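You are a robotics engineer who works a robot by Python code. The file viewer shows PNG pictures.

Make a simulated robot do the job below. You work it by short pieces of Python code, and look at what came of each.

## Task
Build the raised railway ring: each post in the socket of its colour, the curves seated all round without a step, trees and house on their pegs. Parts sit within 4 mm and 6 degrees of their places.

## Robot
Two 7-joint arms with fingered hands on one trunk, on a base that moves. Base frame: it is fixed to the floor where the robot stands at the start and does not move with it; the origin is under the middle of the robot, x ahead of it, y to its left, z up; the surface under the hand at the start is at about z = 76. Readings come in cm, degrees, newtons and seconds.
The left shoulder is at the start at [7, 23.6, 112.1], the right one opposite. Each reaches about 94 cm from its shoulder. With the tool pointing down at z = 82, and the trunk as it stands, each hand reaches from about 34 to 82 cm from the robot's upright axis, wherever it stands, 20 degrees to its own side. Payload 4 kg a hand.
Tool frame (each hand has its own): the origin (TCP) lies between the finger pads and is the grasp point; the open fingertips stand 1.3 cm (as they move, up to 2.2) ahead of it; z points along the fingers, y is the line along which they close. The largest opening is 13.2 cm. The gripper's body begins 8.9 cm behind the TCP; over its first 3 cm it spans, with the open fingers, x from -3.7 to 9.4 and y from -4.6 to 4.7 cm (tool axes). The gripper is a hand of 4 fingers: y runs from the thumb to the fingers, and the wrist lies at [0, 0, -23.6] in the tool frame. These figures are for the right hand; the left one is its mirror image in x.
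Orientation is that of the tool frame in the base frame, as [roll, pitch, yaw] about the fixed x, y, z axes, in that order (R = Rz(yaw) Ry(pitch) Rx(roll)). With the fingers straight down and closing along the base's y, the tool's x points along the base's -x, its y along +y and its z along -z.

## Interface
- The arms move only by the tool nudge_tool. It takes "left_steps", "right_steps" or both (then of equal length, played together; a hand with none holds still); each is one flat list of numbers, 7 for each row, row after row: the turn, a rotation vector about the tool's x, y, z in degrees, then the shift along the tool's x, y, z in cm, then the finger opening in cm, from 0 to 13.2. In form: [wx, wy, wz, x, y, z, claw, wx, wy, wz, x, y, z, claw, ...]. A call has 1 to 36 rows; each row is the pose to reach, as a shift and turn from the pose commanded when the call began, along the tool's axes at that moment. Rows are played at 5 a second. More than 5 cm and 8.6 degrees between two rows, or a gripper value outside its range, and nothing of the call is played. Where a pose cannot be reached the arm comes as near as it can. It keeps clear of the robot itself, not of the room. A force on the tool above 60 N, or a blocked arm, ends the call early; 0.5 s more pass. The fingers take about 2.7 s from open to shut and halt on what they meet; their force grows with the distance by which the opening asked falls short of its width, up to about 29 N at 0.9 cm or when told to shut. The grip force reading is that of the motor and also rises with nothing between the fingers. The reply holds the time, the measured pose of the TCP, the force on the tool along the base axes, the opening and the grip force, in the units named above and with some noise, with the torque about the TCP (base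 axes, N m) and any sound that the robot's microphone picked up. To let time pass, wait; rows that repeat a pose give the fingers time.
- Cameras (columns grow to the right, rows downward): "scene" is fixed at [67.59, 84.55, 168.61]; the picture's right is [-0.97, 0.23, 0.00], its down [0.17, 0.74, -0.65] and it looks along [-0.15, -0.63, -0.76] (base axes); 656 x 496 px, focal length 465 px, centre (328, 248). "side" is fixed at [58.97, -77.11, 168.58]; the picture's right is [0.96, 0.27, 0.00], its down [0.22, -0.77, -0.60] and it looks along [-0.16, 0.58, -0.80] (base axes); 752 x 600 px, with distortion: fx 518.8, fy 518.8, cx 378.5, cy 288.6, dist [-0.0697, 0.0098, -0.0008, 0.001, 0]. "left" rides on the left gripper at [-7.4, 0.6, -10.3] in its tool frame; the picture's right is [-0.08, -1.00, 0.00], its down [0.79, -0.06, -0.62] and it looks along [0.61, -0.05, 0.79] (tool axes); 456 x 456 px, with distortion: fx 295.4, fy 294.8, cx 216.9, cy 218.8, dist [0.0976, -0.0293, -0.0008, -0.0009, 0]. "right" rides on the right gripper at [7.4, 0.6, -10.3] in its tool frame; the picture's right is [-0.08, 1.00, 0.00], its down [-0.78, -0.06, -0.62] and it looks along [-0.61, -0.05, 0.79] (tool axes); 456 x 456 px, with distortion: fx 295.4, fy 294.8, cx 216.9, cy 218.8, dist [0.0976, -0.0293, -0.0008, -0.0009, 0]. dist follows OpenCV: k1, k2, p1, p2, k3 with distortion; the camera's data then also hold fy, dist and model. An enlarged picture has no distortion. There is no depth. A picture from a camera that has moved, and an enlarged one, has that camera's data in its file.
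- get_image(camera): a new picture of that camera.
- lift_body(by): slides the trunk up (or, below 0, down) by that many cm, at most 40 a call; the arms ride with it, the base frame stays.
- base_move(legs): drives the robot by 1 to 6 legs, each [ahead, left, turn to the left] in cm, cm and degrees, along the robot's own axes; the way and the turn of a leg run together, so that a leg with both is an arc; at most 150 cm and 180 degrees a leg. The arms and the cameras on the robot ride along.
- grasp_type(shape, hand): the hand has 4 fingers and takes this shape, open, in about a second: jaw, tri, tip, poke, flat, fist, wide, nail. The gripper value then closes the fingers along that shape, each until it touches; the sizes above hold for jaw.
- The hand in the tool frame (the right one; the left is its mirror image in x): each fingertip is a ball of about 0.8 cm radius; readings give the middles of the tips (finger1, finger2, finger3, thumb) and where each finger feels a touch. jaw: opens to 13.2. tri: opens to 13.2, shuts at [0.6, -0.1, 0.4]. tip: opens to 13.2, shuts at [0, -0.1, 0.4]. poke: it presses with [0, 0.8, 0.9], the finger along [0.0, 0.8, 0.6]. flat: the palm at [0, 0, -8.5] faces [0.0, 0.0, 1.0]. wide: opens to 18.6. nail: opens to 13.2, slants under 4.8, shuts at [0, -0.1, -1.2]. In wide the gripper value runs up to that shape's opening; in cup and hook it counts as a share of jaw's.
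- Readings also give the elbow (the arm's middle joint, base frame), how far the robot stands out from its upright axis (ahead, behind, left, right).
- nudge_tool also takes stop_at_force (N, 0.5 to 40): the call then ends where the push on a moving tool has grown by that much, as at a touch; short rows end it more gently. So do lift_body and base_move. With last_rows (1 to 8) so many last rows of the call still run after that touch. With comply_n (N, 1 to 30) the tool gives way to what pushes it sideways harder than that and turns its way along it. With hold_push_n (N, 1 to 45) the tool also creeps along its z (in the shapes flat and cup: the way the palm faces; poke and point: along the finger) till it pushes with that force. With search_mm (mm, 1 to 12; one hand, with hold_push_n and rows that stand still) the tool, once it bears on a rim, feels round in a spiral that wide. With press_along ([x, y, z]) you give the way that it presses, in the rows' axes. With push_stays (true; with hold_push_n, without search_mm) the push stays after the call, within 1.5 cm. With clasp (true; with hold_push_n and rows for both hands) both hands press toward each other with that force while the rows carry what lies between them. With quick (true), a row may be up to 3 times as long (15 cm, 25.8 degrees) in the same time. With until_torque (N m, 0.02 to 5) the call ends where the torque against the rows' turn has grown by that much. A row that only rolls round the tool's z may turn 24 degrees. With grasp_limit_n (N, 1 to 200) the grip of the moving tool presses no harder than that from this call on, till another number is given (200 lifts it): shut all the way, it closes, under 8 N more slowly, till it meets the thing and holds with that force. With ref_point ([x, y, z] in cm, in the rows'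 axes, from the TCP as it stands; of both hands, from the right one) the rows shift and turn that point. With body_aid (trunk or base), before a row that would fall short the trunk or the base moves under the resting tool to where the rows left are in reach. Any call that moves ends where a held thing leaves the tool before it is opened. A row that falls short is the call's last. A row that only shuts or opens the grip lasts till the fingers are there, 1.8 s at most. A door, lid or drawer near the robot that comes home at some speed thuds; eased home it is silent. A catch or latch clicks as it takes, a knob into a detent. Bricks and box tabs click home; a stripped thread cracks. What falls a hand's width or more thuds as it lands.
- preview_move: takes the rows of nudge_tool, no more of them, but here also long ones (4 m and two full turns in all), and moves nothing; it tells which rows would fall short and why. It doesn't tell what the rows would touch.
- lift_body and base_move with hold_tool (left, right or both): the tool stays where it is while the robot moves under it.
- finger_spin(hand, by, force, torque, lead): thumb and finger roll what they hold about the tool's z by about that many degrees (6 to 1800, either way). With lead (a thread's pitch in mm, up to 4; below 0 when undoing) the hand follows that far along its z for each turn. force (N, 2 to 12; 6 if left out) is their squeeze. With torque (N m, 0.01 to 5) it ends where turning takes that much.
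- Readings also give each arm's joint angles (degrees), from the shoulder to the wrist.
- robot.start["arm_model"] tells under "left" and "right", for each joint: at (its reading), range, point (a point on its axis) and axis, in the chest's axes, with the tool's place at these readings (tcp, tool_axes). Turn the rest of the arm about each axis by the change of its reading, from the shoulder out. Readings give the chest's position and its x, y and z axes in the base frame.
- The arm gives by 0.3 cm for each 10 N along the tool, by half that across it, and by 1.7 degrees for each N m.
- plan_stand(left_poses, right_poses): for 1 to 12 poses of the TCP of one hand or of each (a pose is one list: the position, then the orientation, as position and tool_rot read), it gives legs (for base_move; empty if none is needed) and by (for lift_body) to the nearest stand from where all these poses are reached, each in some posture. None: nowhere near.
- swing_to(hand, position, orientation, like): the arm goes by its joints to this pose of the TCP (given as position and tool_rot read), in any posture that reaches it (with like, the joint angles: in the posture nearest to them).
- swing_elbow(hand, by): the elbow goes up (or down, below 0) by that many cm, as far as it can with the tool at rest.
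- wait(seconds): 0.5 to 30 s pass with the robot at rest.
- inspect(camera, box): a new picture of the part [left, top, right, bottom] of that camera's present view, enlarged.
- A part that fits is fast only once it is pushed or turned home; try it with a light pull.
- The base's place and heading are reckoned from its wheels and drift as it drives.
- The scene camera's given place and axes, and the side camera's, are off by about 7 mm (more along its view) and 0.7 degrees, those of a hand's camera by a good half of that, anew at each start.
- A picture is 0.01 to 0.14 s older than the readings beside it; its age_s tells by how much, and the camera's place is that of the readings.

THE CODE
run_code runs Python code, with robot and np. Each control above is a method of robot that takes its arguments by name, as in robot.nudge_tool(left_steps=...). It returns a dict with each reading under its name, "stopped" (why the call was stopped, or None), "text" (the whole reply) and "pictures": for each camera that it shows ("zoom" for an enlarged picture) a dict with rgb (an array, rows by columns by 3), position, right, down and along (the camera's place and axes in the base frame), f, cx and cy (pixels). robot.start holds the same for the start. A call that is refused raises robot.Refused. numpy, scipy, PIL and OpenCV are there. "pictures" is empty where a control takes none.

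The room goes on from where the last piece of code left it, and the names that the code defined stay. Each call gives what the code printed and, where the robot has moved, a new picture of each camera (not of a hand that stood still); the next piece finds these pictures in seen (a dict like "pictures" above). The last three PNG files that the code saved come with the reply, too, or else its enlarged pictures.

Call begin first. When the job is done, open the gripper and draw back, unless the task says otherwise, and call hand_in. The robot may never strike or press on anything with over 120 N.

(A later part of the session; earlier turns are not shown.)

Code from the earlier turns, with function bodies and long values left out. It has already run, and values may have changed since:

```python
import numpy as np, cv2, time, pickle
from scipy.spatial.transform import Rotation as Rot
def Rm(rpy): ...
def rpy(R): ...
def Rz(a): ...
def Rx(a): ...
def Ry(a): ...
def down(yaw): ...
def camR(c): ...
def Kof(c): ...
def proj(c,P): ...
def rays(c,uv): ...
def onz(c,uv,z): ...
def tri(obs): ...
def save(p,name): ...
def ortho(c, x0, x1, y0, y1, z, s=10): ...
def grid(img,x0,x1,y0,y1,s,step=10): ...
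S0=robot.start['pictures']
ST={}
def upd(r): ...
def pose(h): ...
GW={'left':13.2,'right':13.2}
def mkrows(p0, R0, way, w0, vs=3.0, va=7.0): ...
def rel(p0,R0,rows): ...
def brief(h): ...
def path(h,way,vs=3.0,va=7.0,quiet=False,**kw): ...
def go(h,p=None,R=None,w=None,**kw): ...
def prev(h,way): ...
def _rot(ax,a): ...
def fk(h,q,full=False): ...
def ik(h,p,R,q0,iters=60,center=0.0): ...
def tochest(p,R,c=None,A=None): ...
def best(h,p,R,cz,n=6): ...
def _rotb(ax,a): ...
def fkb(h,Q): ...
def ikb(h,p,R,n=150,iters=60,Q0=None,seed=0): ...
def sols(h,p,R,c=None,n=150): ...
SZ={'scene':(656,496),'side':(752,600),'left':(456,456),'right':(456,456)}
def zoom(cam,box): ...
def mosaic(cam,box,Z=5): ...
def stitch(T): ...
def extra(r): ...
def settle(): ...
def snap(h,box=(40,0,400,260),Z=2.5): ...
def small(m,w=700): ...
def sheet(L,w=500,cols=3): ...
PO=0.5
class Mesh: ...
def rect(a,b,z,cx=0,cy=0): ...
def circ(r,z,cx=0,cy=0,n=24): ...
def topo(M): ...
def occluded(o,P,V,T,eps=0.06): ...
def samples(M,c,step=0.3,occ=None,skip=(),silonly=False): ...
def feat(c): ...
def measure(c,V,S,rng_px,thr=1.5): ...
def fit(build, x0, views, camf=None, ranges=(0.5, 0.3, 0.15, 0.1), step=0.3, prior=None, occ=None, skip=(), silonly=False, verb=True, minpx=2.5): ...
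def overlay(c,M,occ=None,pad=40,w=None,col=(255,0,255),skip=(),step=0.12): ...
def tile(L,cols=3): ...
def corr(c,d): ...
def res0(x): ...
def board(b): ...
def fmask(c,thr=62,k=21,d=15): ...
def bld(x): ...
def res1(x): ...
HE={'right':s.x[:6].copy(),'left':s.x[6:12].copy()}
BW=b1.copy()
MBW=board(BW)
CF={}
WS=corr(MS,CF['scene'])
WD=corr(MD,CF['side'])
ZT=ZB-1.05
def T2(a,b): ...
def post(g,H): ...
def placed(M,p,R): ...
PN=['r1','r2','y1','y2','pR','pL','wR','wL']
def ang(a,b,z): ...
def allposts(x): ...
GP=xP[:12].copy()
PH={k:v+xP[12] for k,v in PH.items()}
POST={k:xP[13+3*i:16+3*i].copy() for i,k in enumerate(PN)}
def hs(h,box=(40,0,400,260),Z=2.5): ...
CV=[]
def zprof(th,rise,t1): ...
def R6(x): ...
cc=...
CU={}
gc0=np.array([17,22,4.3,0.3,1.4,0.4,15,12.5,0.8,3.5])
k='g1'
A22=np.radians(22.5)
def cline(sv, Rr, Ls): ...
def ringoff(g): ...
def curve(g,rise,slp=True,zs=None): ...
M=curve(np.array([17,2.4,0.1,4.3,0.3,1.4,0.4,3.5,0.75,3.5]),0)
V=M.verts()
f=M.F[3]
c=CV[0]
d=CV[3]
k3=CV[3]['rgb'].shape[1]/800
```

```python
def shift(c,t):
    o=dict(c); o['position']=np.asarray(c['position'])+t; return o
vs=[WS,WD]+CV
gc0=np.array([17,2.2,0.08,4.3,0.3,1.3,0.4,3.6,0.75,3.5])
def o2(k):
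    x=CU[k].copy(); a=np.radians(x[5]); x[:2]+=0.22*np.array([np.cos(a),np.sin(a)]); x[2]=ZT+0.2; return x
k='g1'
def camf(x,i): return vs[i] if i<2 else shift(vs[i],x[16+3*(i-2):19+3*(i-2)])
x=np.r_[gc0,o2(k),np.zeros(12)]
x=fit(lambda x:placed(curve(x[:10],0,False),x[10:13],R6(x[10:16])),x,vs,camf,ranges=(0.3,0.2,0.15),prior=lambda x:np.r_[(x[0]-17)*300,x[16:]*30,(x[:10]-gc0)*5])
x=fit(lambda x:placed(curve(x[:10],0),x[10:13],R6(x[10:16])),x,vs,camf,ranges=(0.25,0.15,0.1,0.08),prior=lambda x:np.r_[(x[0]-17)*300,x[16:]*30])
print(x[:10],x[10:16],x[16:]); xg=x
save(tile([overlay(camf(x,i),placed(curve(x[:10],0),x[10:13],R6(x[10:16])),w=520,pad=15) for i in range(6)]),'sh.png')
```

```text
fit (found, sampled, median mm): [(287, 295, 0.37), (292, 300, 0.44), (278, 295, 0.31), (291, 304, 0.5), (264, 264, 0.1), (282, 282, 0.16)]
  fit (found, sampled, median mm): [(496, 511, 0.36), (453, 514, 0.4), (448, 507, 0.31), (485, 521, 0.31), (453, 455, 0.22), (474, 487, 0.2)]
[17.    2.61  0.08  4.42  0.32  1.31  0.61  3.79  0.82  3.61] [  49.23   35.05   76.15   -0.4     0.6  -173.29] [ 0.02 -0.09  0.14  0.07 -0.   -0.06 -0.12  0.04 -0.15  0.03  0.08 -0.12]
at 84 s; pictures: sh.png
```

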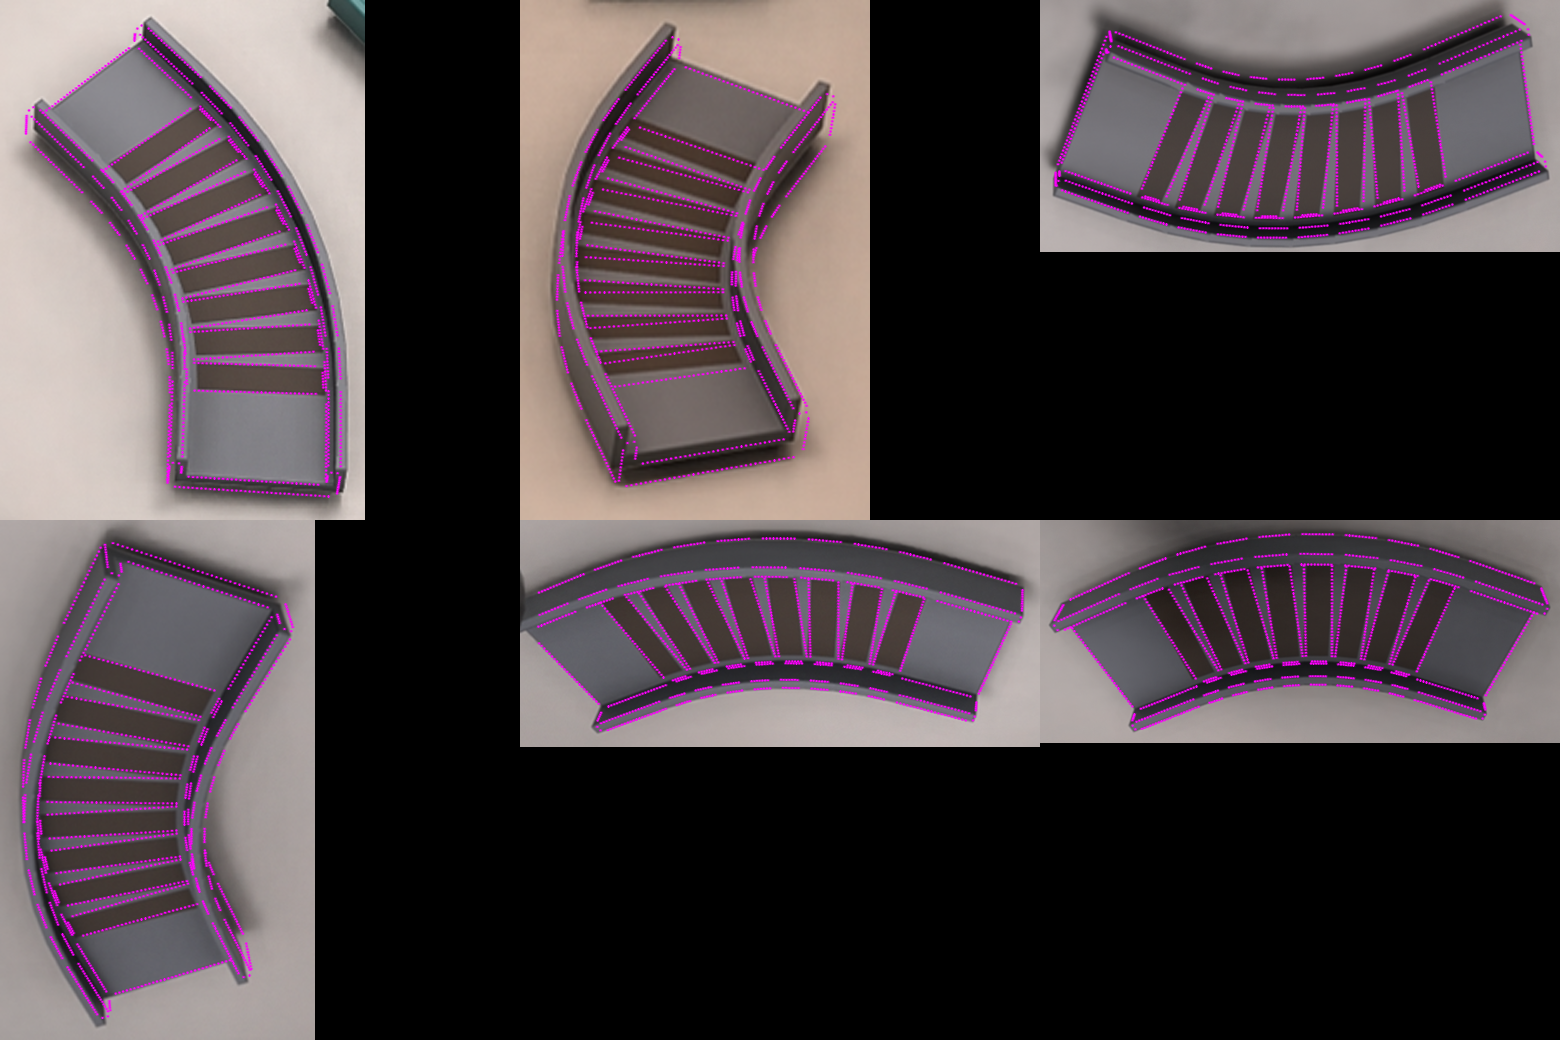

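```python
cd={'g1':((953,513),(973,343),(1026,503),(1039,367)),'t1':((779,504),(814,339),(853,490),(877,359)),'t2':((590,467),(650,310),(663,458),(709,331)),
'b3':((1143,381),(1191,228),(1214,376),(1251,255)),'t3':((944,305),(1006,170),(1014,303),(1061,192)),'b2':((798,285),(861,141),(865,280),(915,167))}
CT={}
for k,v in cd.items():
    o=[T2(a,b) for a,b in zip(cc[k],v)]; CT[k]=np.array([p for p,e in o]); print(k,(CT[k]-[0,0,ZT]).round(2).tolist(),[round(e[0],1) for p,e in o])
def corners(g,rise):
    Rr,Ls,gap,W,wt,wh=g[:6]; se=cline(0,Rr,Ls)[2]+Ls-gap-0.05; o=[]
    for r in(W/2-wt/2,-W/2+wt/2):
        for sg in(1,-1):
            p,u,_=cline(sg*se,Rr,Ls); o.append(p+u*r+[0,0,wh+sg*rise/2])
    return np.array(o)
def kabsch(A,B):
    a,b=A.mean(0),B.mean(0); R=Rot.align_vectors(B-b,A-a)[0].as_matrix(); return R,b-R@a
def x6(R,t):
    e=Rot.from_matrix(R).as_euler('xyz',degrees=True); return np.r_[t,e]
gc0=np.array([17,2.6,0.1,4.4,0.3,1.3,0.4,3.79,0.82,3.6])
R,t=kabsch(corners(gc0,0),CT['g1']); print(x6(R,t),corners(gc0,0)@R.T+t-CT['g1'])
x=np.r_[gc0,t,0,0,x6(R,t)[5],np.zeros(12)]
x=fit(lambda x:placed(curve(x[:10],0),x[10:13],R6(x[10:16])),x,vs,camf,ranges=(0.2,0.15,0.12,0.1,0.08),prior=lambda x:np.r_[(x[0]-17)*300,x[16:]*30])
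print(x[:10],x[10:16],x[16:]); xg=x
save(tile([overlay(camf(x,i),placed(curve(x[:10],0),x[10:13],R6(x[10:16])),w=520,pad=15) for i in range(6)]),'sh.png')
```

```text
g1 [[49.67, 27.89, 1.59], [48.08, 42.38, 1.5], [53.28, 29.86, 1.5], [52.04, 41.21, 1.59]] [0.6, 2.1, 0.5, 1.4]
t1 [[40.54, 25.88, 1.71], [39.25, 40.41, 1.36], [44.24, 27.94, 1.8], [43.18, 39.24, 1.67]] [0.3, 1.7, 2.0, 2.7]
t2 [[29.98, 25.89, 1.78], [29.57, 40.37, 1.34], [33.8, 27.6, 1.79], [33.48, 38.94, 1.74]] [1.0, 1.8, 3.1, 3.0]
b3 [[57.83, 41.71, 1.53], [58.48, 56.15, 1.82], [61.66, 43.03, 1.69], [62.25, 54.38, 1.92]] [0.7, 0.7, 2.2, 1.4]
t3 [[45.77, 45.01, 1.76], [46.86, 59.36, 1.45], [49.7, 46.29, 1.75], [50.55, 57.6, 1.76]] [0.0, 1.0, 2.1, 2.7]
b2 [[37.2, 44.8, 1.53], [37.87, 59.26, 1.82], [41.0, 46.09, 1.67], [41.63, 57.43, 1.9]] [0.4, 2.2, 2.5, 2.8]
[  49.02   35.14   76.33    0.03    0.01 -173.77] [[-0.01  0.13 -0.04]
 [ 0.03 -0.14  0.04]
 [-0.02  0.13  0.05]
 [ 0.01 -0.12 -0.05]]
  fit (found, sampled, median mm): [(504, 504, 0.19), (504, 504, 0.2), (485, 500, 0.15), (515, 515, 0.15), (291, 441, 0.34), (458, 470, 0.16)]
[17.    2.55  0.06  4.39  0.29  1.3   0.42  3.82  0.79  3.79] [  49.04   35.11   76.49   -0.05    0.56 -173.53] [-0.05 -0.09  0.01 -0.    0.03  0.01  0.06  0.05  0.06 -0.06  0.15  0.01]
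at 84 s; pictures: sh.png
```

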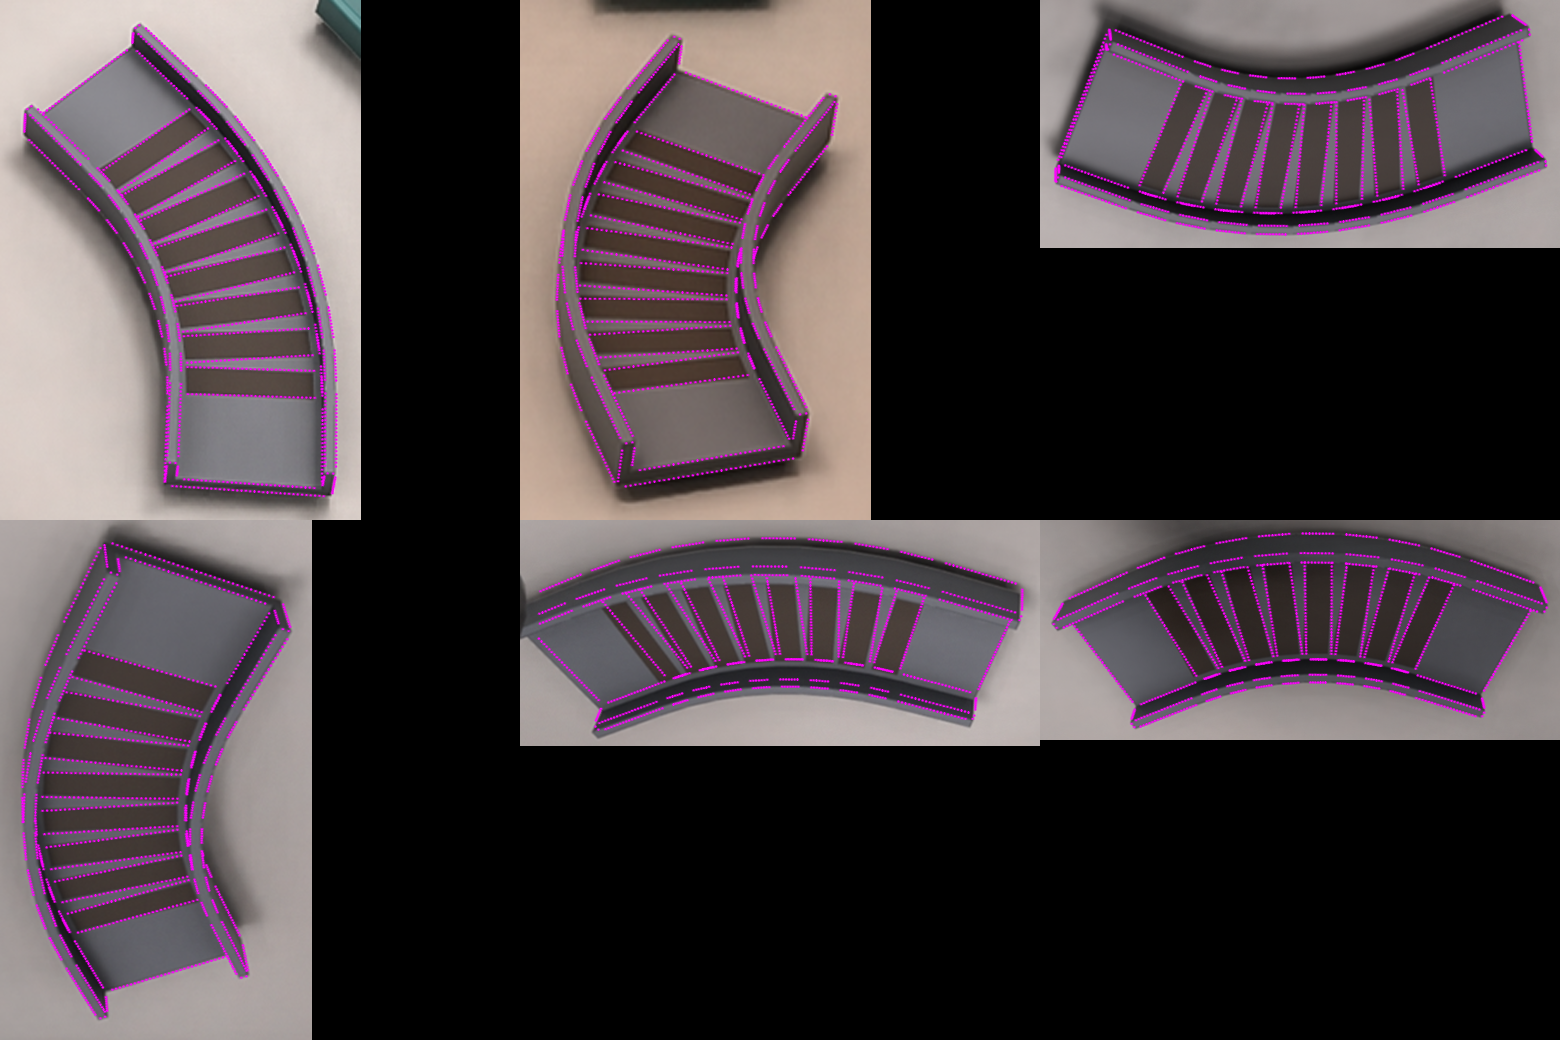

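```python
lib8 = r'''
def gradmaps(c):
    if 'gx' not in c:
        F=cv2.GaussianBlur(feat(c),(0,0),1.0); c['gx']=cv2.Sobel(F,cv2.CV_32F,1,0)/8; c['gy']=cv2.Sobel(F,cv2.CV_32F,0,1)/8
    return c['gx'],c['gy']
def escore(c,P,d,shifts,cap=6.0):
    gx,gy=gradmaps(c); uv0=proj(c,P); tg=proj(c,P+0.01*d)-uv0; tg/=np.linalg.norm(tg,axis=1,keepdims=True); nn=np.c_[-tg[:,1],tg[:,0]].astype(np.float32)
    out=[]
    for i in range(0,len(shifts),400):
        sh=shifts[i:i+400]
        q=(proj(c,(P[None]+sh[:,None]).reshape(-1,3))-PO).reshape(len(sh),len(P),2).astype(np.float32)
        a=cv2.remap(gx,q[...,0],q[...,1],cv2.INTER_LINEAR); b=cv2.remap(gy,q[...,0],q[...,1],cv2.INTER_LINEAR)
        gn=np.linalg.norm(a*nn[None,:,0,None]+b*nn[None,:,1,None],axis=2); gt=np.linalg.norm(a*nn[None,:,1,None]-b*nn[None,:,0,None],axis=2)
        out.append(np.sqrt(np.clip(gn-gt,0,cap)).sum(1))
    return np.concatenate(out)
def sampP(M,c,step=0.3,occ=None,skip=()):
    V=M.verts(); A,B,Tt=samples(M,c,step,occ,skip); d=V[B]-V[A]
    return V[A]*(1-Tt[:,None])+V[B]*Tt[:,None],d/np.linalg.norm(d,axis=1,keepdims=True)
def gridsh(rx,ry,rz,st):
    g=lambda r:np.arange(-round(r/st),round(r/st)+1)*st
    return np.stack(np.meshgrid(g(rx),g(ry),g(rz),indexing='ij'),-1).reshape(-1,3)
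def coarse(M,views,r=0.6,st=0.05,rz=0,occ=None,skip=(),step=0.3,axes=None):
    sh=gridsh(r,r,rz,st); tot=np.zeros(len(sh)); n=0
    if axes is not None: sh=sh@np.asarray(axes)
    for c in views:
        P,d=sampP(M,c,step,occ,skip)
        if len(P): tot+=escore(c,P,d,sh); n+=len(P)
    j=tot.argmax(); return sh[j],tot[j]/max(n,1),n
def shift(c,t):
    o=dict(c); o['position']=np.asarray(c['position'])+t; return o
'''
open('lib8.py','w').write(lib8); exec(lib8)
GC=xg[:10].copy(); CU['g1']=xg[10:16].copy()
for v in vs: gradmaps(v)
RES={}
for k in('t1','t2','t3','b1','b2','b3'):
    for rise in(1,0,-1):
        if k=='b1':
            C=onz(WS,cc[k],ZT+1.7)
        else: C=CT[k]+[0,0,0.1]
        R,t=kabsch(corners(GC,rise),C); x=x6(R,t); x[3]=-5.6*rise; x[4]=0; x[2]=ZT+0.42
        M=placed(curve(GC,rise),x[:3],R6(x)); sh,sc,n=coarse(M,[WS,WD],r=0.25,rz=0.15); x[:3]+=sh
        x=fit(lambda x:placed(curve(GC,rise),x[:3],R6(x)),x,[WS,WD],ranges=(0.15,0.1,0.08),verb=False)
        M=placed(curve(GC,rise),x[:3],R6(x)); sc=coarse(M,[WS,WD],r=0)[1]
        y=fit(lambda x:placed(curve(GC,x[6]),x[:3],R6(x)),np.r_[x,rise],[WS,WD],ranges=(0.12,0.1,0.08,0.08),verb=False)
        RES[k,rise]=(sc,x); print(k,rise,'score %.3f'%sc,x,'free rise %.2f'%y[6],fit.info)
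```

```text
t1 1 score 2.090 [  40.09   33.25   76.5    -6.17    1.45 -174.66] free rise -0.94 [(499, 499, 0.16), (505, 505, 0.17)]
t1 0 score 2.226 [  40.1    33.19   76.51    0.23    2.67 -174.68] free rise -0.94 [(499, 499, 0.16), (505, 505, 0.17)]
t1 -1 score 2.287 [  40.11   33.13   76.51    5.88    2.61 -174.71] free rise -0.94 [(499, 499, 0.16), (505, 505, 0.17)]
t2 1 score 2.059 [  29.97   33.19   76.5    -6.17    1.57 -178.28] free rise -0.92 [(496, 496, 0.17), (503, 503, 0.15)]
t2 0 score 2.220 [  29.98   33.13   76.52    0.2     2.76 -178.3 ] free rise -0.95 [(496, 496, 0.17), (503, 503, 0.15)]
t2 -1 score 2.292 [  29.97   33.07   76.51    5.9     2.51 -178.36] free rise -0.95 [(496, 496, 0.17), (503, 503, 0.15)]
t3 1 score 2.067 [ 46.52  52.29  76.5   -6.1    1.26 175.72] free rise -0.89 [(506, 508, 0.22), (503, 503, 0.19)]
t3 0 score 2.213 [ 46.54  52.23  76.53   0.02   2.88 175.47] free rise -0.92 [(507, 508, 0.21), (503, 503, 0.19)]
t3 -1 score 2.269 [ 46.53  52.17  76.52   5.79   2.6  175.48] free rise -0.93 [(507, 508, 0.21), (503, 503, 0.19)]
b1 1 score 1.983 [ 29.12  50.51  76.53  -6.15   2.32 177.51] free rise 0.94 [(498, 498, 0.18), (446, 496, 0.21)]
b1 0 score 1.957 [ 29.11  50.48  76.53  -0.41   2.57 177.25] free rise 0.91 [(498, 498, 0.19), (444, 496, 0.22)]
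b1 -1 score 1.829 [ 29.11  50.44  76.53   5.88   1.6  177.28] free rise 0.24 [(492, 497, 0.25), (442, 500, 0.24)]
b2 1 score 2.268 [ 37.71  52.12  76.52  -6.16   2.42 176.66] free rise 0.90 [(502, 502, 0.2), (499, 499, 0.19)]
b2 0 score 2.248 [ 37.7   52.08  76.52  -0.35   2.44 176.46] free rise 0.90 [(502, 502, 0.21), (499, 499, 0.18)]
b2 -1 score 2.075 [ 37.69  52.04  76.51   6.07   0.94 176.43] free rise 0.85 [(498, 502, 0.19), (498, 498, 0.19)]
b3 1 score 2.262 [ 58.4   49.02  76.51  -6.17   2.33 177.04] free rise 0.85 [(512, 514, 0.28), (507, 507, 0.21)]
b3 0 score 2.221 [ 58.4   48.98  76.51  -0.3    2.15 176.87] free rise 0.85 [(512, 514, 0.28), (507, 507, 0.21)]
b3 -1 score 2.054 [ 58.38  48.93  76.5    6.23   0.56 176.83] free rise 0.76 [(503, 514, 0.28), (503, 504, 0.2)]
at 84 s; pictures: none, as the robot has not moved
```

```python
RISE={'g':0,'t':-1,'b':1}
for k in('t1','t2','t3','b1','b2','b3'): CU[k]=RES[k,RISE[k[0]]][1]
x=CU['g2'].copy(); R,t=kabsch(corners(GC,0),onz(WS,cc['g2'],ZT+1.7)[[1,0,3,2]]); x1=x6(R,t); R,t=kabsch(corners(GC,0),onz(WS,cc['g2'],ZT+1.7)); x2=x6(R,t); print(x1,x2)
x=x1 if abs(x1[3])+abs(x1[4])<30 else x2
x[:3]+=coarse(placed(curve(GC,0),x[:3],R6(x)),[WS,WD],r=0.5)[0]
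CU['g2']=fit(lambda x:placed(curve(GC,0),x[:3],R6(x)),x,[WS,WD],ranges=(0.2,0.15,0.1,0.08)); print(CU['g2'])
print('column plate',T2((1721,1169),(45,1076)),'base screws',T2((1775,1256),(69,1005)))
print('table corners',onz(WS,[(1093,44),(1916,1742),(119,160)],ZT))
sd=corr(S0['side'],CF['side']); print('leg foot',onz(sd,[(303,548)],0), 'base near corner',onz(sd,[(190,372),(222,416),(237,424)],12))
def sock(i): a=BW[3]+22.5+45*i; return BW[:3]+Rz(a)@[17,0,0],a
for i in range(8): print(i,sock(i))
def marg(h,p,yaw,c):
    Q,M=sols(h,p,down(yaw),c,n=50); k=Q[:,0]>20 if len(Q) else []
    return int(M[k][0]) if len(Q) and k.any() else -1
for cz in(118,128,138):
    print('trunk',cz)
    for dx in range(20,86,5):
        print(dx,[marg('right',[dx,dy,82],60,[0.3,0,cz]) for dy in range(-55,21,10)])
```

```text
[ 77.93 -35.52  76.49   0.     0.    95.51] [ 77.93 -35.52  79.09 180.     0.    95.51]
  fit (found, sampled, median mm): [(432, 434, 0.23), (489, 497, 0.18)]
[ 77.94 -35.62  76.49   0.07   0.09  95.61]
column plate (array([-5.4 , 12.09, 26.57]), [0.04980543119490782, 0.0498536502674517]) base screws (array([-6.59, 18.89, 25.72]), [0.5410863475889435, 0.5156269418816362])
table corners [[ 24.72 -58.77  76.09]
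 [ 23.42  62.75  76.09]
 [ 92.5  -58.09  76.09]]
leg foot [[ 30.24 -55.69   0.  ]] base near corner [[-23.96 -16.28  12.  ]
 [ -6.47 -27.64  12.  ]
 [ -0.66 -28.74  12.  ]]
0 (array([63.56,  8.78, 77.14]), np.float64(23.162086580586195))
1 (array([54.26, 17.88, 77.14]), np.float64(68.16208658058619))
2 (array([41.25, 17.73, 77.14]), np.float64(113.16208658058619))
3 (array([32.15,  8.42, 77.14]), np.float64(158.1620865805862))
4 (array([32.3 , -4.59, 77.14]), np.float64(203.1620865805862))
5 (array([ 41.61, -13.68,  77.14]), np.float64(248.1620865805862))
6 (array([ 54.62, -13.53,  77.14]), np.float64(293.1620865805862))
7 (array([63.71, -4.23, 77.14]), np.float64(338.1620865805862))
trunk 118
20 [17, 1, -1, -1, -1, -1, 8, -1]
25 [21, 6, -1, -1, -1, 2, 15, 3]
30 [26, 13, 2, -1, 0, 8, 17, 6]
35 [29, 17, 5, 6, 8, 15, 18, 8]
40 [24, 17, 8, 8, 8, 15, 17, 9]
45 [20, 17, 13, 8, 9, 9, 15, 8]
50 [16, 13, 10, 8, 8, 10, 14, 6]
55 [12, 15, 18, 10, 10, 13, 16, 0]
60 [10, 17, 14, 12, 13, 15, 13, -1]
65 [16, 11, 17, 14, 15, 17, 2, -1]
70 [-1, 20, 13, 16, 16, 12, 2, -1]
75 [-1, -1, 13, 18, 14, -1, -1, -1]
80 [-1, -1, -1, -1, -1, -1, -1, -1]
85 [-1, -1, -1, -1, -1, -1, -1, -1]
trunk 128
20 [26, 12, 1, -1, -1, 8, 7, 0]
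25 [29, 16, 6, 2, 5, 12, 9, 3]
30 [30, 22, 13, 9, 11, 14, 11, 5]
35 [25, 21, 20, 16, 18, 23, 14, 7]
40 [23, 22, 21, 20, 17, 15, 14, 8]
45 [23, 22, 21, 20, 18, 15, 17, 6]
50 [23, 23, 21, 20, 18, 16, 19, 4]
55 [23, 23, 21, 19, 18, 18, 16, -1]
60 [23, 22, 23, 21, 20, 20, 10, -1]
65 [15, 24, 21, 22, 21, 18, 5, -1]
70 [-1, 10, 23, 24, 22, 12, -1, -1]
75 [-1, -1, -1, -1, -1, -1, -1, -1]
80 [-1, -1, -1, -1, -1, -1, -1, -1]
85 [-1, -1, -1, -1, -1, -1, -1, -1]
trunk 138
20 [38, 25, 17, 14, 17, 18, 14, 1]
25 [42, 29, 22, 19, 21, 20, 16, 4]
30 [41, 35, 27, 24, 21, 21, 18, 5]
35 [37, 34, 31, 28, 23, 23, 20, 5]
40 [33, 31, 30, 28, 26, 24, 21, 8]
45 [29, 33, 30, 28, 28, 26, 20, 5]
50 [30, 30, 29, 28, 28, 24, 18, 1]
55 [32, 29, 27, 29, 27, 26, 13, -1]
60 [16, 29, 26, 28, 27, 21, 7, -1]
65 [-1, 13, 29, 31, 26, 15, -1, -1]
70 [-1, -1, -1, 8, -1, -1, -1, -1]
75 [-1, -1, -1, -1, -1, -1, -1, -1]
80 [-1, -1, -1, -1, -1, -1, -1, -1]
85 [-1, -1, -1, -1, -1, -1, -1, -1]
at 84 s; pictures: none, as the robot has not moved
```

```python
lib9 = r'''
CO={'left':(np.eye(3),np.zeros(3)),'right':(np.eye(3),np.zeros(3))}   # world <- reading
def tw(h):
    p,R=pose(h); A,t=CO[h]; return A@p+t,A@R
def w2r(h,p,R):
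    A,t=CO[h]; return (None if p is None else A.T@(np.asarray(p,float)-t)),(None if R is None else A.T@R)
def pathw(h,way,**kw): return path(h,[w2r(h,p,R)+(w,) for p,R,w in way],**kw)
def gow(h,p=None,R=None,w=None,**kw): return pathw(h,[(p,R,w)],**kw)
def prevw(h,way): return prev(h,[w2r(h,p,R)+(None,) for p,R in way]).split('\n')[0]
def xcam(c,A,t):
    R=camR(c)@A.T; o=dict(c); o.update(position=A@np.asarray(c['position'],float)+t,right=R[0],down=R[1],along=R[2]); return o
def hv(h,box=(40,0,400,260),Z=2.5):
    m=snap(h,box,Z); fmask(m,thr=55); gradmaps(m); o=xcam(corr(m,HE[h]),*CO[h]); o['toolw']=tw(h); return o
def fv(cam,P,half=7.0):
    c=corr(S0[cam],CF[cam]); u=proj(c,P)[0]; k=half*c['f']/np.linalg.norm(c['position']-np.asarray(P)); W,H=SZ[cam]; k=max(k,H/12)
    z=zoom(cam,[u[0]-k*W/H,u[1]-k,u[0]+k*W/H,u[1]+k]); gradmaps(z); return corr(z,CF[cam])
def perr(h,p,R):
    a,B=tw(h); return np.asarray(p)-a,np.degrees(Rot.from_matrix(R@B.T).as_rotvec())
def fine(h,p,R,tol=0.035,atol=0.25,n=4,verb=False):
    for i in range(n):
        e,a=perr(h,p,R)
        if verb: print('   err',e,a)
        if np.linalg.norm(e)<tol and np.linalg.norm(a)<atol: break
        p0,R0=pose(h); pr,Rr=w2r(h,p,R)
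        r=upd(robot.nudge_tool(**{h+'_steps':rel(p0,R0,[(pr,Rr,GW[h])]*2)}))
        if r['stopped'] or extra(r): print('  !',r['stopped'],extra(r)); break
    return perr(h,p,R)
OBJ={}
def omesh(k):
    if k=='board': return MBW
    return placed(MODEL[k],*OBJ[k])
def world(keys):
    M=Mesh()
    for k in keys: M.merge(omesh(k))
    return M
def near(p,r,ex=()): return [k for k in OBJ if k not in ex and np.linalg.norm(OBJ[k][0][:2]-np.asarray(p)[:2])<r]
def register(h,c,keys,occ=None,r=0.6,yaw=True,yawr=0,apply=True,zp=0.15):
    M=world(keys); piv=c['toolw'][0].copy(); piv[2]=ZT
    def T(x): A=Rz(x[3]); return A,piv-A@piv+x[:3]
    best=None
    for a in (np.arange(-yawr,yawr+.01,0.4) if yawr else [0]):
        sh,sc,n=coarse(M,[xcam(c,*T(np.r_[0,0,0,a]))],r=r,st=0.05 if r<1 else 0.08,occ=occ,step=0.5)
        if best is None or sc>best[0]: best=(sc,np.r_[-sh,a])
    x=fit(lambda x:M,best[1],[c],camf=lambda x,i:xcam(c,*T(x)),ranges=(0.15,0.1,0.07,0.06),occ=occ,prior=lambda x:np.r_[x[2]/zp,x[3]/(2 if yaw else .01)],verb=False)
    A,t=T(x); c2=xcam(c,A,t); c2['toolw']=(A@c['toolw'][0]+t,A@c['toolw'][1])
    print('  register',h,'d=',x,'score %.2f'%coarse(M,[c2],r=0,occ=occ)[1],fit.info)
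    if apply: CO[h]=(A@CO[h][0],A@CO[h][1]+t)
    return c2
'''
open('lib9.py','w').write(lib9); exec(lib9)
MODEL={}
for k in PN: MODEL[k]=post(GP,PH[k[0]]); OBJ[k]=(np.r_[POST[k][:2],ZT],Rz(POST[k][2]))
for k in CU: MODEL[k]=curve(GC,RISE[k[0]]); OBJ[k]=(CU[k][:3].copy(),R6(CU[k]))
r=path('left',[([44,38,100],None,None),([36,52,106],down(120),None)])
k='pR'; psi=POST[k][2]-180; pg=np.r_[POST[k][:2],ZT+PH['p']-0.35+0.45]
r=gow('right',pg+[0,0,16],down(psi),6.0)
r=gow('right',pg+[0,0,6],down(psi),6.0)
print(fine('right',pg+[0,0,6],down(psi),verb=True))
c=hv('right'); c=register('right',c,['board']+near(pg,20))
save(overlay(c,world(['board']+near(pg,20)),w=900,step=0.2),'sh.png'); print(ST['right_fingertips'])
```

```text
! None ['left hand out of reach, approached as far as the arm can: row 12 (row 12: joint 3, 5 at its end (1 is at the shoulder); short by 1.2 cm and 4.0 degrees)']
  ! short by [ 2.54 -4.11 -1.83]
left p=[ 38.54  47.89 104.17] rot=[-179.8   -0.2  -42.9] F=[0.4 0.4 0.6] M=[0.02 0.   0.01] w=13.17 g=0.0 q=[ 136   86 -140  115  -84    0  -15]
right p=[ 41.18 -25.17  99.59] rot=[179.8   0.  161.9] F=[ 0.5 -0.4 -0.4] M=[-0.05  0.05 -0.01] w=5.99 g=0.1 q=[ 103   53 -119  126  -70   -4   88]
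right p=[ 40.85 -24.83  89.33] rot=[-179.8    0.2  161.4] F=[-0.8  0.6  0.3] M=[-0.01  0.01  0.  ] w=5.99 g=0.0 q=[  89   48 -122  116  -60  -15   83]
   err [ 0.12 -0.04  0.22] [0.25 0.13 0.14]
   err [ 0.01  0.16 -0.05] [0.16 0.16 0.14]
   err [ 0.01 -0.23  0.01] [ 0.22 -0.28  0.14]
   err [-0.01  0.07 -0.06] [-0.03  0.22 -0.36]
(array([ 0.03,  0.09, -0.02]), array([-0.22, -0.35,  0.14]))
  register right d= [0.03 0.04 0.12 0.06] score 2.22 [(414, 417, 0.13)]
[[2.28, 3.67, 0.55], [0.02, 3.66, 0.49], [-2.32, 3.69, 0.45], [-0.02, -3.96, 0.32]]
at 96 s; pictures: scene, right, left, side, sh.png
```

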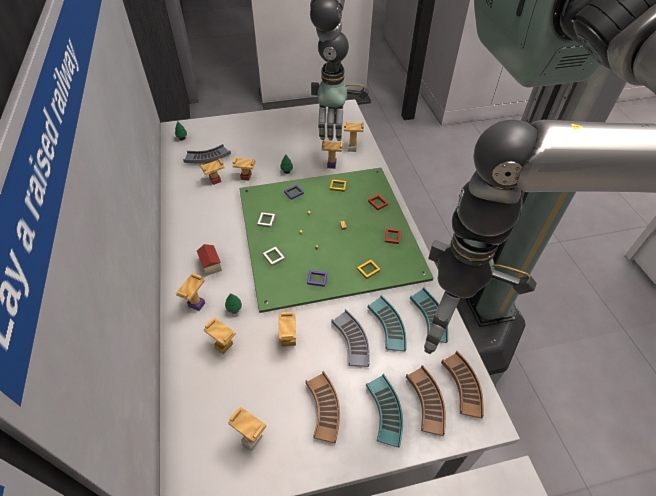

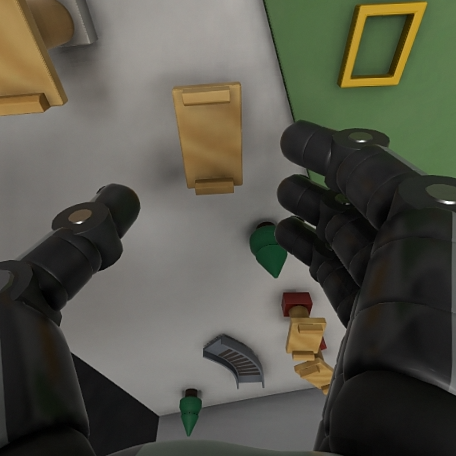

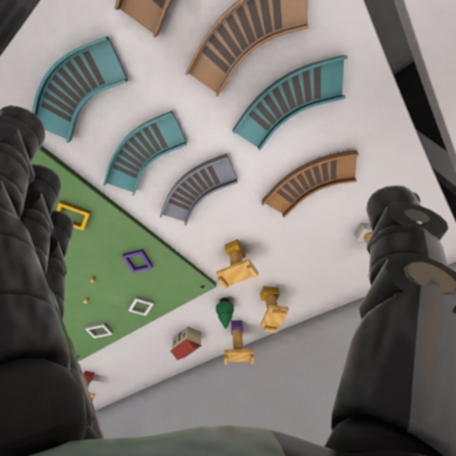

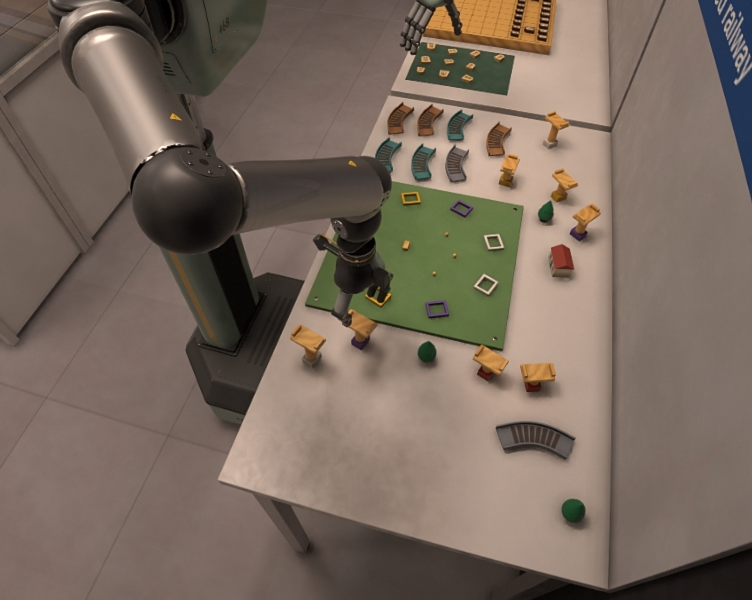

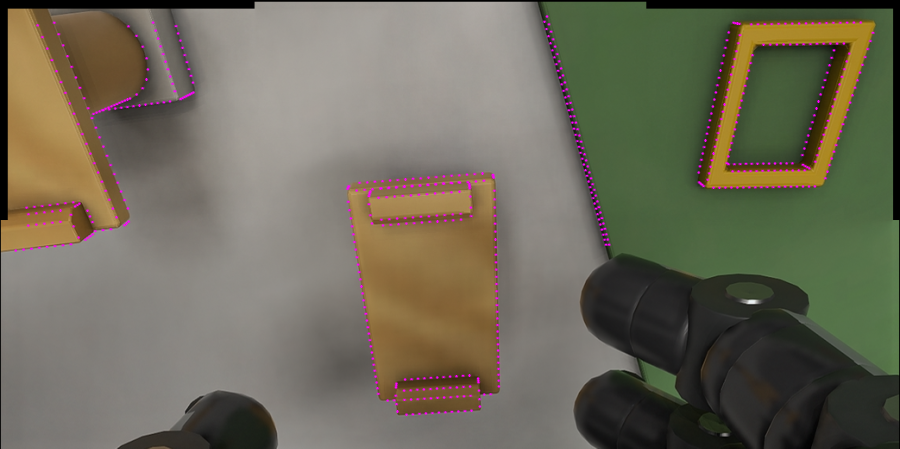

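```python
def touch(h):
    return {k:v for k,v in ST.items() if k.startswith(h) and('touch' in k)}
def grip(h,w,n=3,**kw):
    r=upd(robot.nudge_tool(**{h+'_steps':[0,0,0,0,0,0,w]*n},**kw)); GW[h]=w
    if r['stopped'] or extra(r): print('  !',r['stopped'],extra(r))
    return r
h='right'; R=down(psi); capc=np.r_[POST[k][:2],ZT+PH['p']-0.35]; pg=capc-R@[0,-0.12,0.42]
r=gow(h,pg+[0,0,1.5],R,vs=1.5,stop_at_force=6)
r=gow(h,pg,R,vs=0.8,stop_at_force=6)
print(fine(h,pg,R,tol=0.08,atol=0.5,verb=True))
r=grip(h,4.2); print(brief(h),ST['right_fingertips'])
r=grip(h,0,grasp_limit_n=12); print(r['text'])
```

```text
right p=[ 41.19 -24.71  84.96] rot=[180.    0.1 161.6] F=[0.  0.1 0.3] M=[ 0.01 -0.02 -0.02] w=5.99 g=0.1 q=[  83   46 -123  109  -54  -17   78]
right p=[ 40.95 -24.92  83.44] rot=[180.    0.1 161.6] F=[ 0.6 -0.5 -0.7] M=[0.01 0.01 0.  ] w=5.99 g=0.0 q=[  81   45 -124  108  -53  -18   77]
   err [ 0.03  0.12 -0.04] [ 0.03  0.09 -0.12]
   err [-0.06 -0.16  0.15] [0.03 0.09 0.08]
   err [ 0.05  0.2  -0.16] [-0.06  0.13  0.08]
   err [-0.01 -0.09 -0.12] [0.03 0.09 0.08]
(array([ 0.01, -0.14,  0.16]), array([0.03, 0.09, 0.08]))
right p=[ 40.97 -24.71  83.3 ] rot=[-179.9   -0.4  161.4] F=[-0.3  0.6 -0.5] M=[ 0.    0.02 -0.01] w=4.16 g=0.2 q=[  81   45 -123  107  -53  -17   77] [[2.27, 2.94, 0.61], [0.14, 2.91, 0.68], [-2.23, 2.92, 0.65], [0.04, -3.12, 0.34]]
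time: 104.0
left_position: [38.63, 48.09, 104.24]
left_tool_rot: [-179.8, -0.2, -42.8]
left_force: [-0.4, 0.0, 0.5]
left_mean force: [-0.26, -0.06, 0.15]
left_moment: [0.0, 0.02, 0.02]
left_width: 13.17
left_grip_force: 0.0
left_shape: jaw
left_fingertips: [[-2.3, 7.49, 0.51], [0.01, 7.41, 0.53], [2.36, 7.47, 0.54], [0.03, -7.57, 0.44]]
left_joint angles: [133.2, 86.2, -138.8, 115.0, -83.4, -0.2, -15.1]
left_elbow: [11.8, 57.95, 139.08]
right_position: [40.96, -24.72, 83.29]
right_tool_rot: [-179.9, -0.4, 161.4]
right_force: [0.7, -0.6, -0.4]
right_mean force: [0.01, 0.27, 0.2]
right_moment: [0.0, 0.03, -0.01]
right_width: 3.27
right_grip_force: 11.8
right_shape: jaw
right_fingertips: [[2.3, 2.38, 0.49], [-0.02, 2.4, 0.46], [-2.31, 2.33, 0.58], [-0.05, -2.44, 0.28]]
right_touch: [[2.3, 1.66, 0.5], [-0.04, 1.65, 0.51], [-2.35, 1.75, 0.49], [0.0, -1.94, 0.32]]
right_joint angles: [80.8, 44.8, -123.4, 107.0, -52.9, -16.8, 77.0]
right_elbow: [32.6, -46.26, 131.64]
right joints allow a turn about the tool's z of: [100.0, -250.0]
trunk travel left (down, up): [-85.5, 8.5]
robot x, y, heading: [-0.14, 0.38, 0.2]
stands out: [49.5, 28.8, 65.2, 54.3]
chest position: [0.44, -0.01, 137.56]
chest axes: [[1.0, 0.0, -0.0028], [0.0, 1.0, -0.0008], [0.0028, 0.0008, 1.0]]
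at 104 s; pictures: scene, right, side
```

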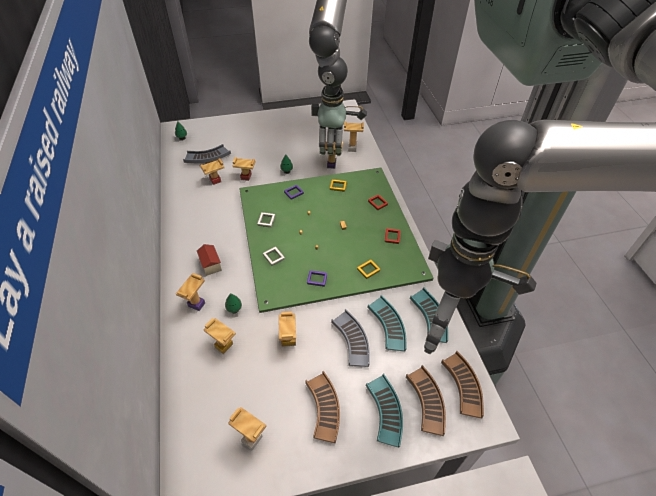

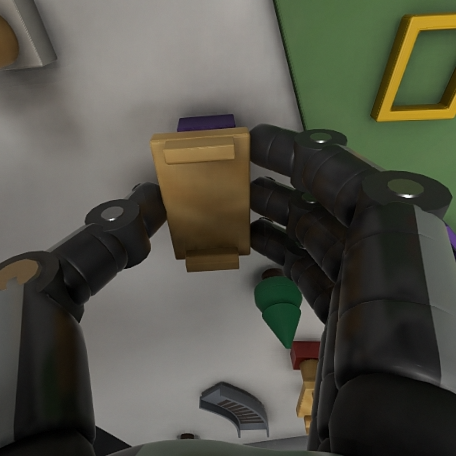

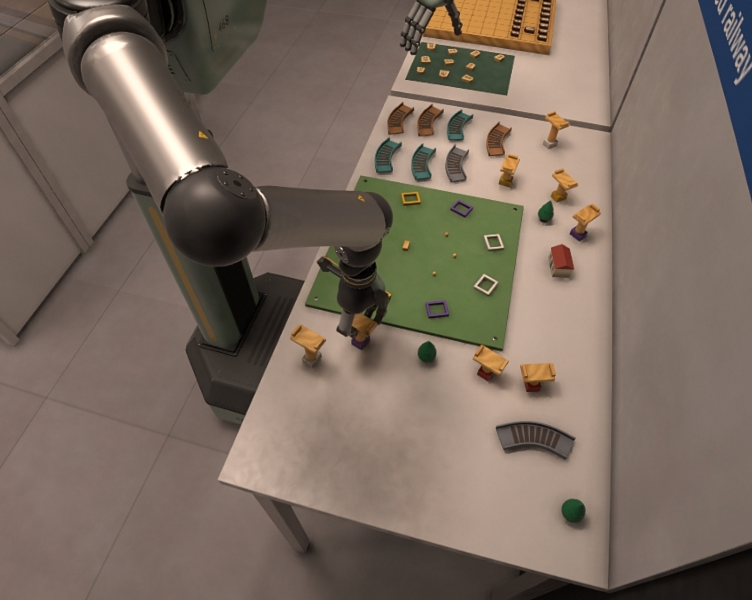

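```python
p,R=tw(h)
HOLD={}
HOLD[h]=(k,R.T@(OBJ[k][0]-p),R.T@OBJ[k][1])
r=gow(h,p+[0,0,2],None,vs=0.7)
r=gow(h,p+[0,0,14],None,vs=2.5)
sp,sa=sock(6); psi2=sa-360
def toolfor(h,po,Ro):
    _,t,A=HOLD[h]; R=Ro@A.T; return po-R@t,R
Rs=Rz(sa-180)
pt,Rt=toolfor(h,sp+[0,0,5],Rs); print(pt,rpy(Rt))
r=pathw(h,[(pt+[0,0,8],Rt,None),(pt,Rt,None)],vs=2.5)
p0=pose(h)[0]
for d in([0.01,0,0],[0.01,0,0],[0.05,0,0],[0.05,0,0],[0.1,0,0],[-0.1,0,0],[0,0.1,0],[0,-0.1,0],[0,0,0.1],[0,0,-0.1],[0,0,0]):
    pa,Ra=pose(h); r=upd(robot.nudge_tool(right_steps=[0,0,0]+d+[0])); pb,Rb=pose(h); settle(); pc=pose(h)[0]
    print(d,Ra.T@(pb-pa),Ra.T@(pc-pa),np.degrees(Rot.from_matrix(Ra.T@Rb).as_rotvec()))
```

```text
right p=[ 40.87 -24.79  85.11] rot=[180.   -0.3 161.4] F=[ 0.2 -0.3 -0.6] M=[0.02 0.01 0.01] w=3.27 g=11.8 q=[  83   46 -123  110  -55  -16   78]
  ! stopped in row 4 (right hand): the held thing left the tool; the commanded pose is now the measured one ['stopped in row 4 (right hand): the held thing left the tool; the commanded pose is now the measured one']
right p=[ 41.22 -24.77  91.59] rot=[-180.    -0.3  161.4] F=[ 0.2  0.7 -0.4] M=[-0.02  0.    0.  ] w=1.47 g=0.1 q=[  90   49 -120  118  -63  -13   84]
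[ 54.77 -13.42  89.46] [-179.9    -0.4   113.09]
right p=[ 54.56 -13.24  89.35] rot=[-179.8   -0.4  113.1] F=[-0.4  0.6 -0.1] M=[-0.01  0.   -0.02] w=0.02 g=12.3 q=[  85   23 -114   84  -64   -1  128]
[0.01, 0, 0] [-0.19 -0.18 -0.1 ] [-0.21 -0.18 -0.12] [0. 0. 0.]
[0.01, 0, 0] [ 0.   -0.01  0.  ] [ 0.   -0.01  0.  ] [0. 0. 0.]
[0.05, 0, 0] [0. 0. 0.] [0. 0. 0.] [0. 0. 0.]
[0.05, 0, 0] [0.19 0.15 0.22] [0.19 0.15 0.22] [0. 0. 0.]
[0.1, 0, 0] [ 0.01 -0.01 -0.01] [ 0.02 -0.   -0.03] [0. 0. 0.]
[-0.1, 0, 0] [0. 0. 0.] [0.01 0.   0.  ] [0. 0. 0.]
[0, 0.1, 0] [ 0.08  0.26 -0.06] [ 0.09  0.25 -0.06] [0. 0. 0.]
[0, -0.1, 0] [-0.24 -0.17  0.06] [-0.24 -0.18  0.06] [0. 0. 0.]
[0, 0, 0.1] [ 0.09 -0.13  0.1 ] [ 0.11 -0.11  0.11] [0. 0. 0.]
[0, 0, -0.1] [ 0.01  0.13 -0.23] [-0.    0.14 -0.23] [0. 0. 0.]
[0, 0, 0] [ 0.   -0.01  0.  ] [ 0.01 -0.01  0.  ] [0. 0. 0.]
at 119 s; pictures: scene, right, side
```

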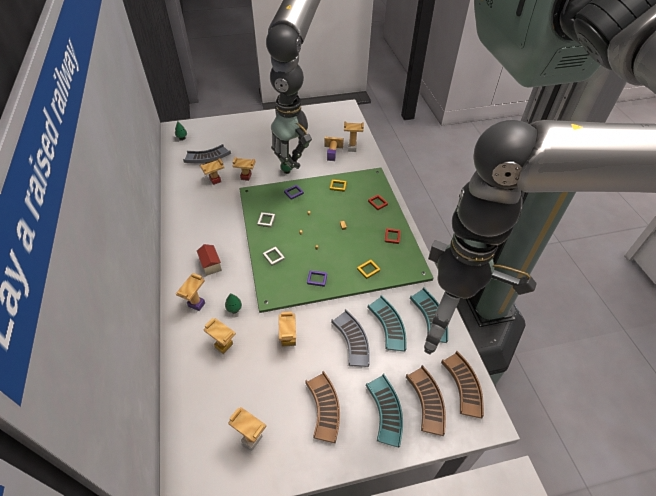

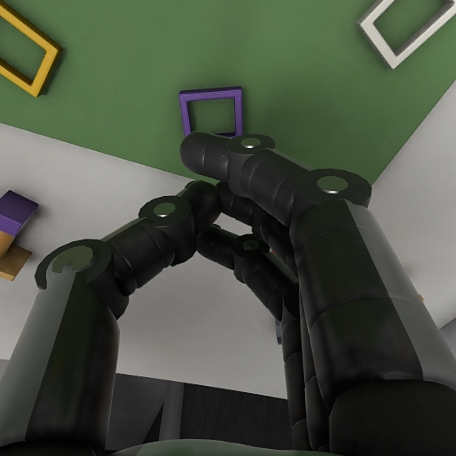

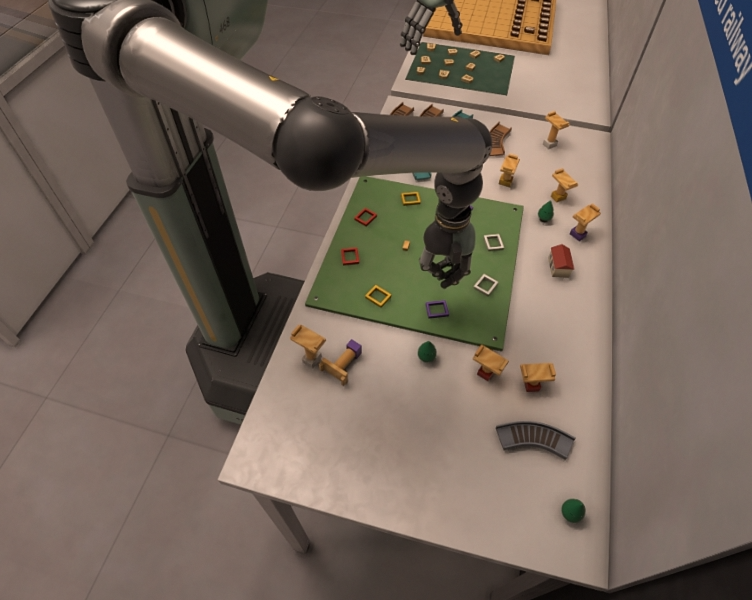

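```python
MISHAP=['purple post pR slipped from the right hand at about 7 cm lift and fell on its side on the table']
class Halt(Exception): pass
_path=path
def path(h,way,soft=False,**kw):
    r=_path(h,way,**kw)
    if not soft and (r['stopped'] or any('reach' in l for l in extra(r))): raise Halt(str(r['stopped'])+str(extra(r)))
    return r
HOLD.pop('right',None)
r=gow('right',[54,-13,97],None,6.0)
a=fv('scene',[38,-28,78],9); b=fv('side',[38,-28,78],9)
print(OBJ['wR'][0],POST['wR'])
x=fit(lambda x:placed(MODEL['wR'],[x[0],x[1],ZT],Rz(x[2])),POST['wR'],[a,b],ranges=(0.3,0.15,0.1)); print(x)
save(tile([a['rgb'],b['rgb']]),'sh.png')
```

```text
right p=[ 53.84 -13.08  96.83] rot=[-179.9   -0.4  113.1] F=[ 0.1 -0.1  0.9] M=[0.02 0.   0.01] w=5.86 g=0.2 q=[  92   26 -109   92  -71    1  132]
[ 32.72 -31.53  76.09] [ 32.72 -31.53 163.7 ]
  fit (found, sampled, median mm): [(229, 229, 0.14), (247, 248, 0.17)]
[ 32.72 -31.53 163.69]
at 120 s; pictures: scene, right, side, sh.png
```

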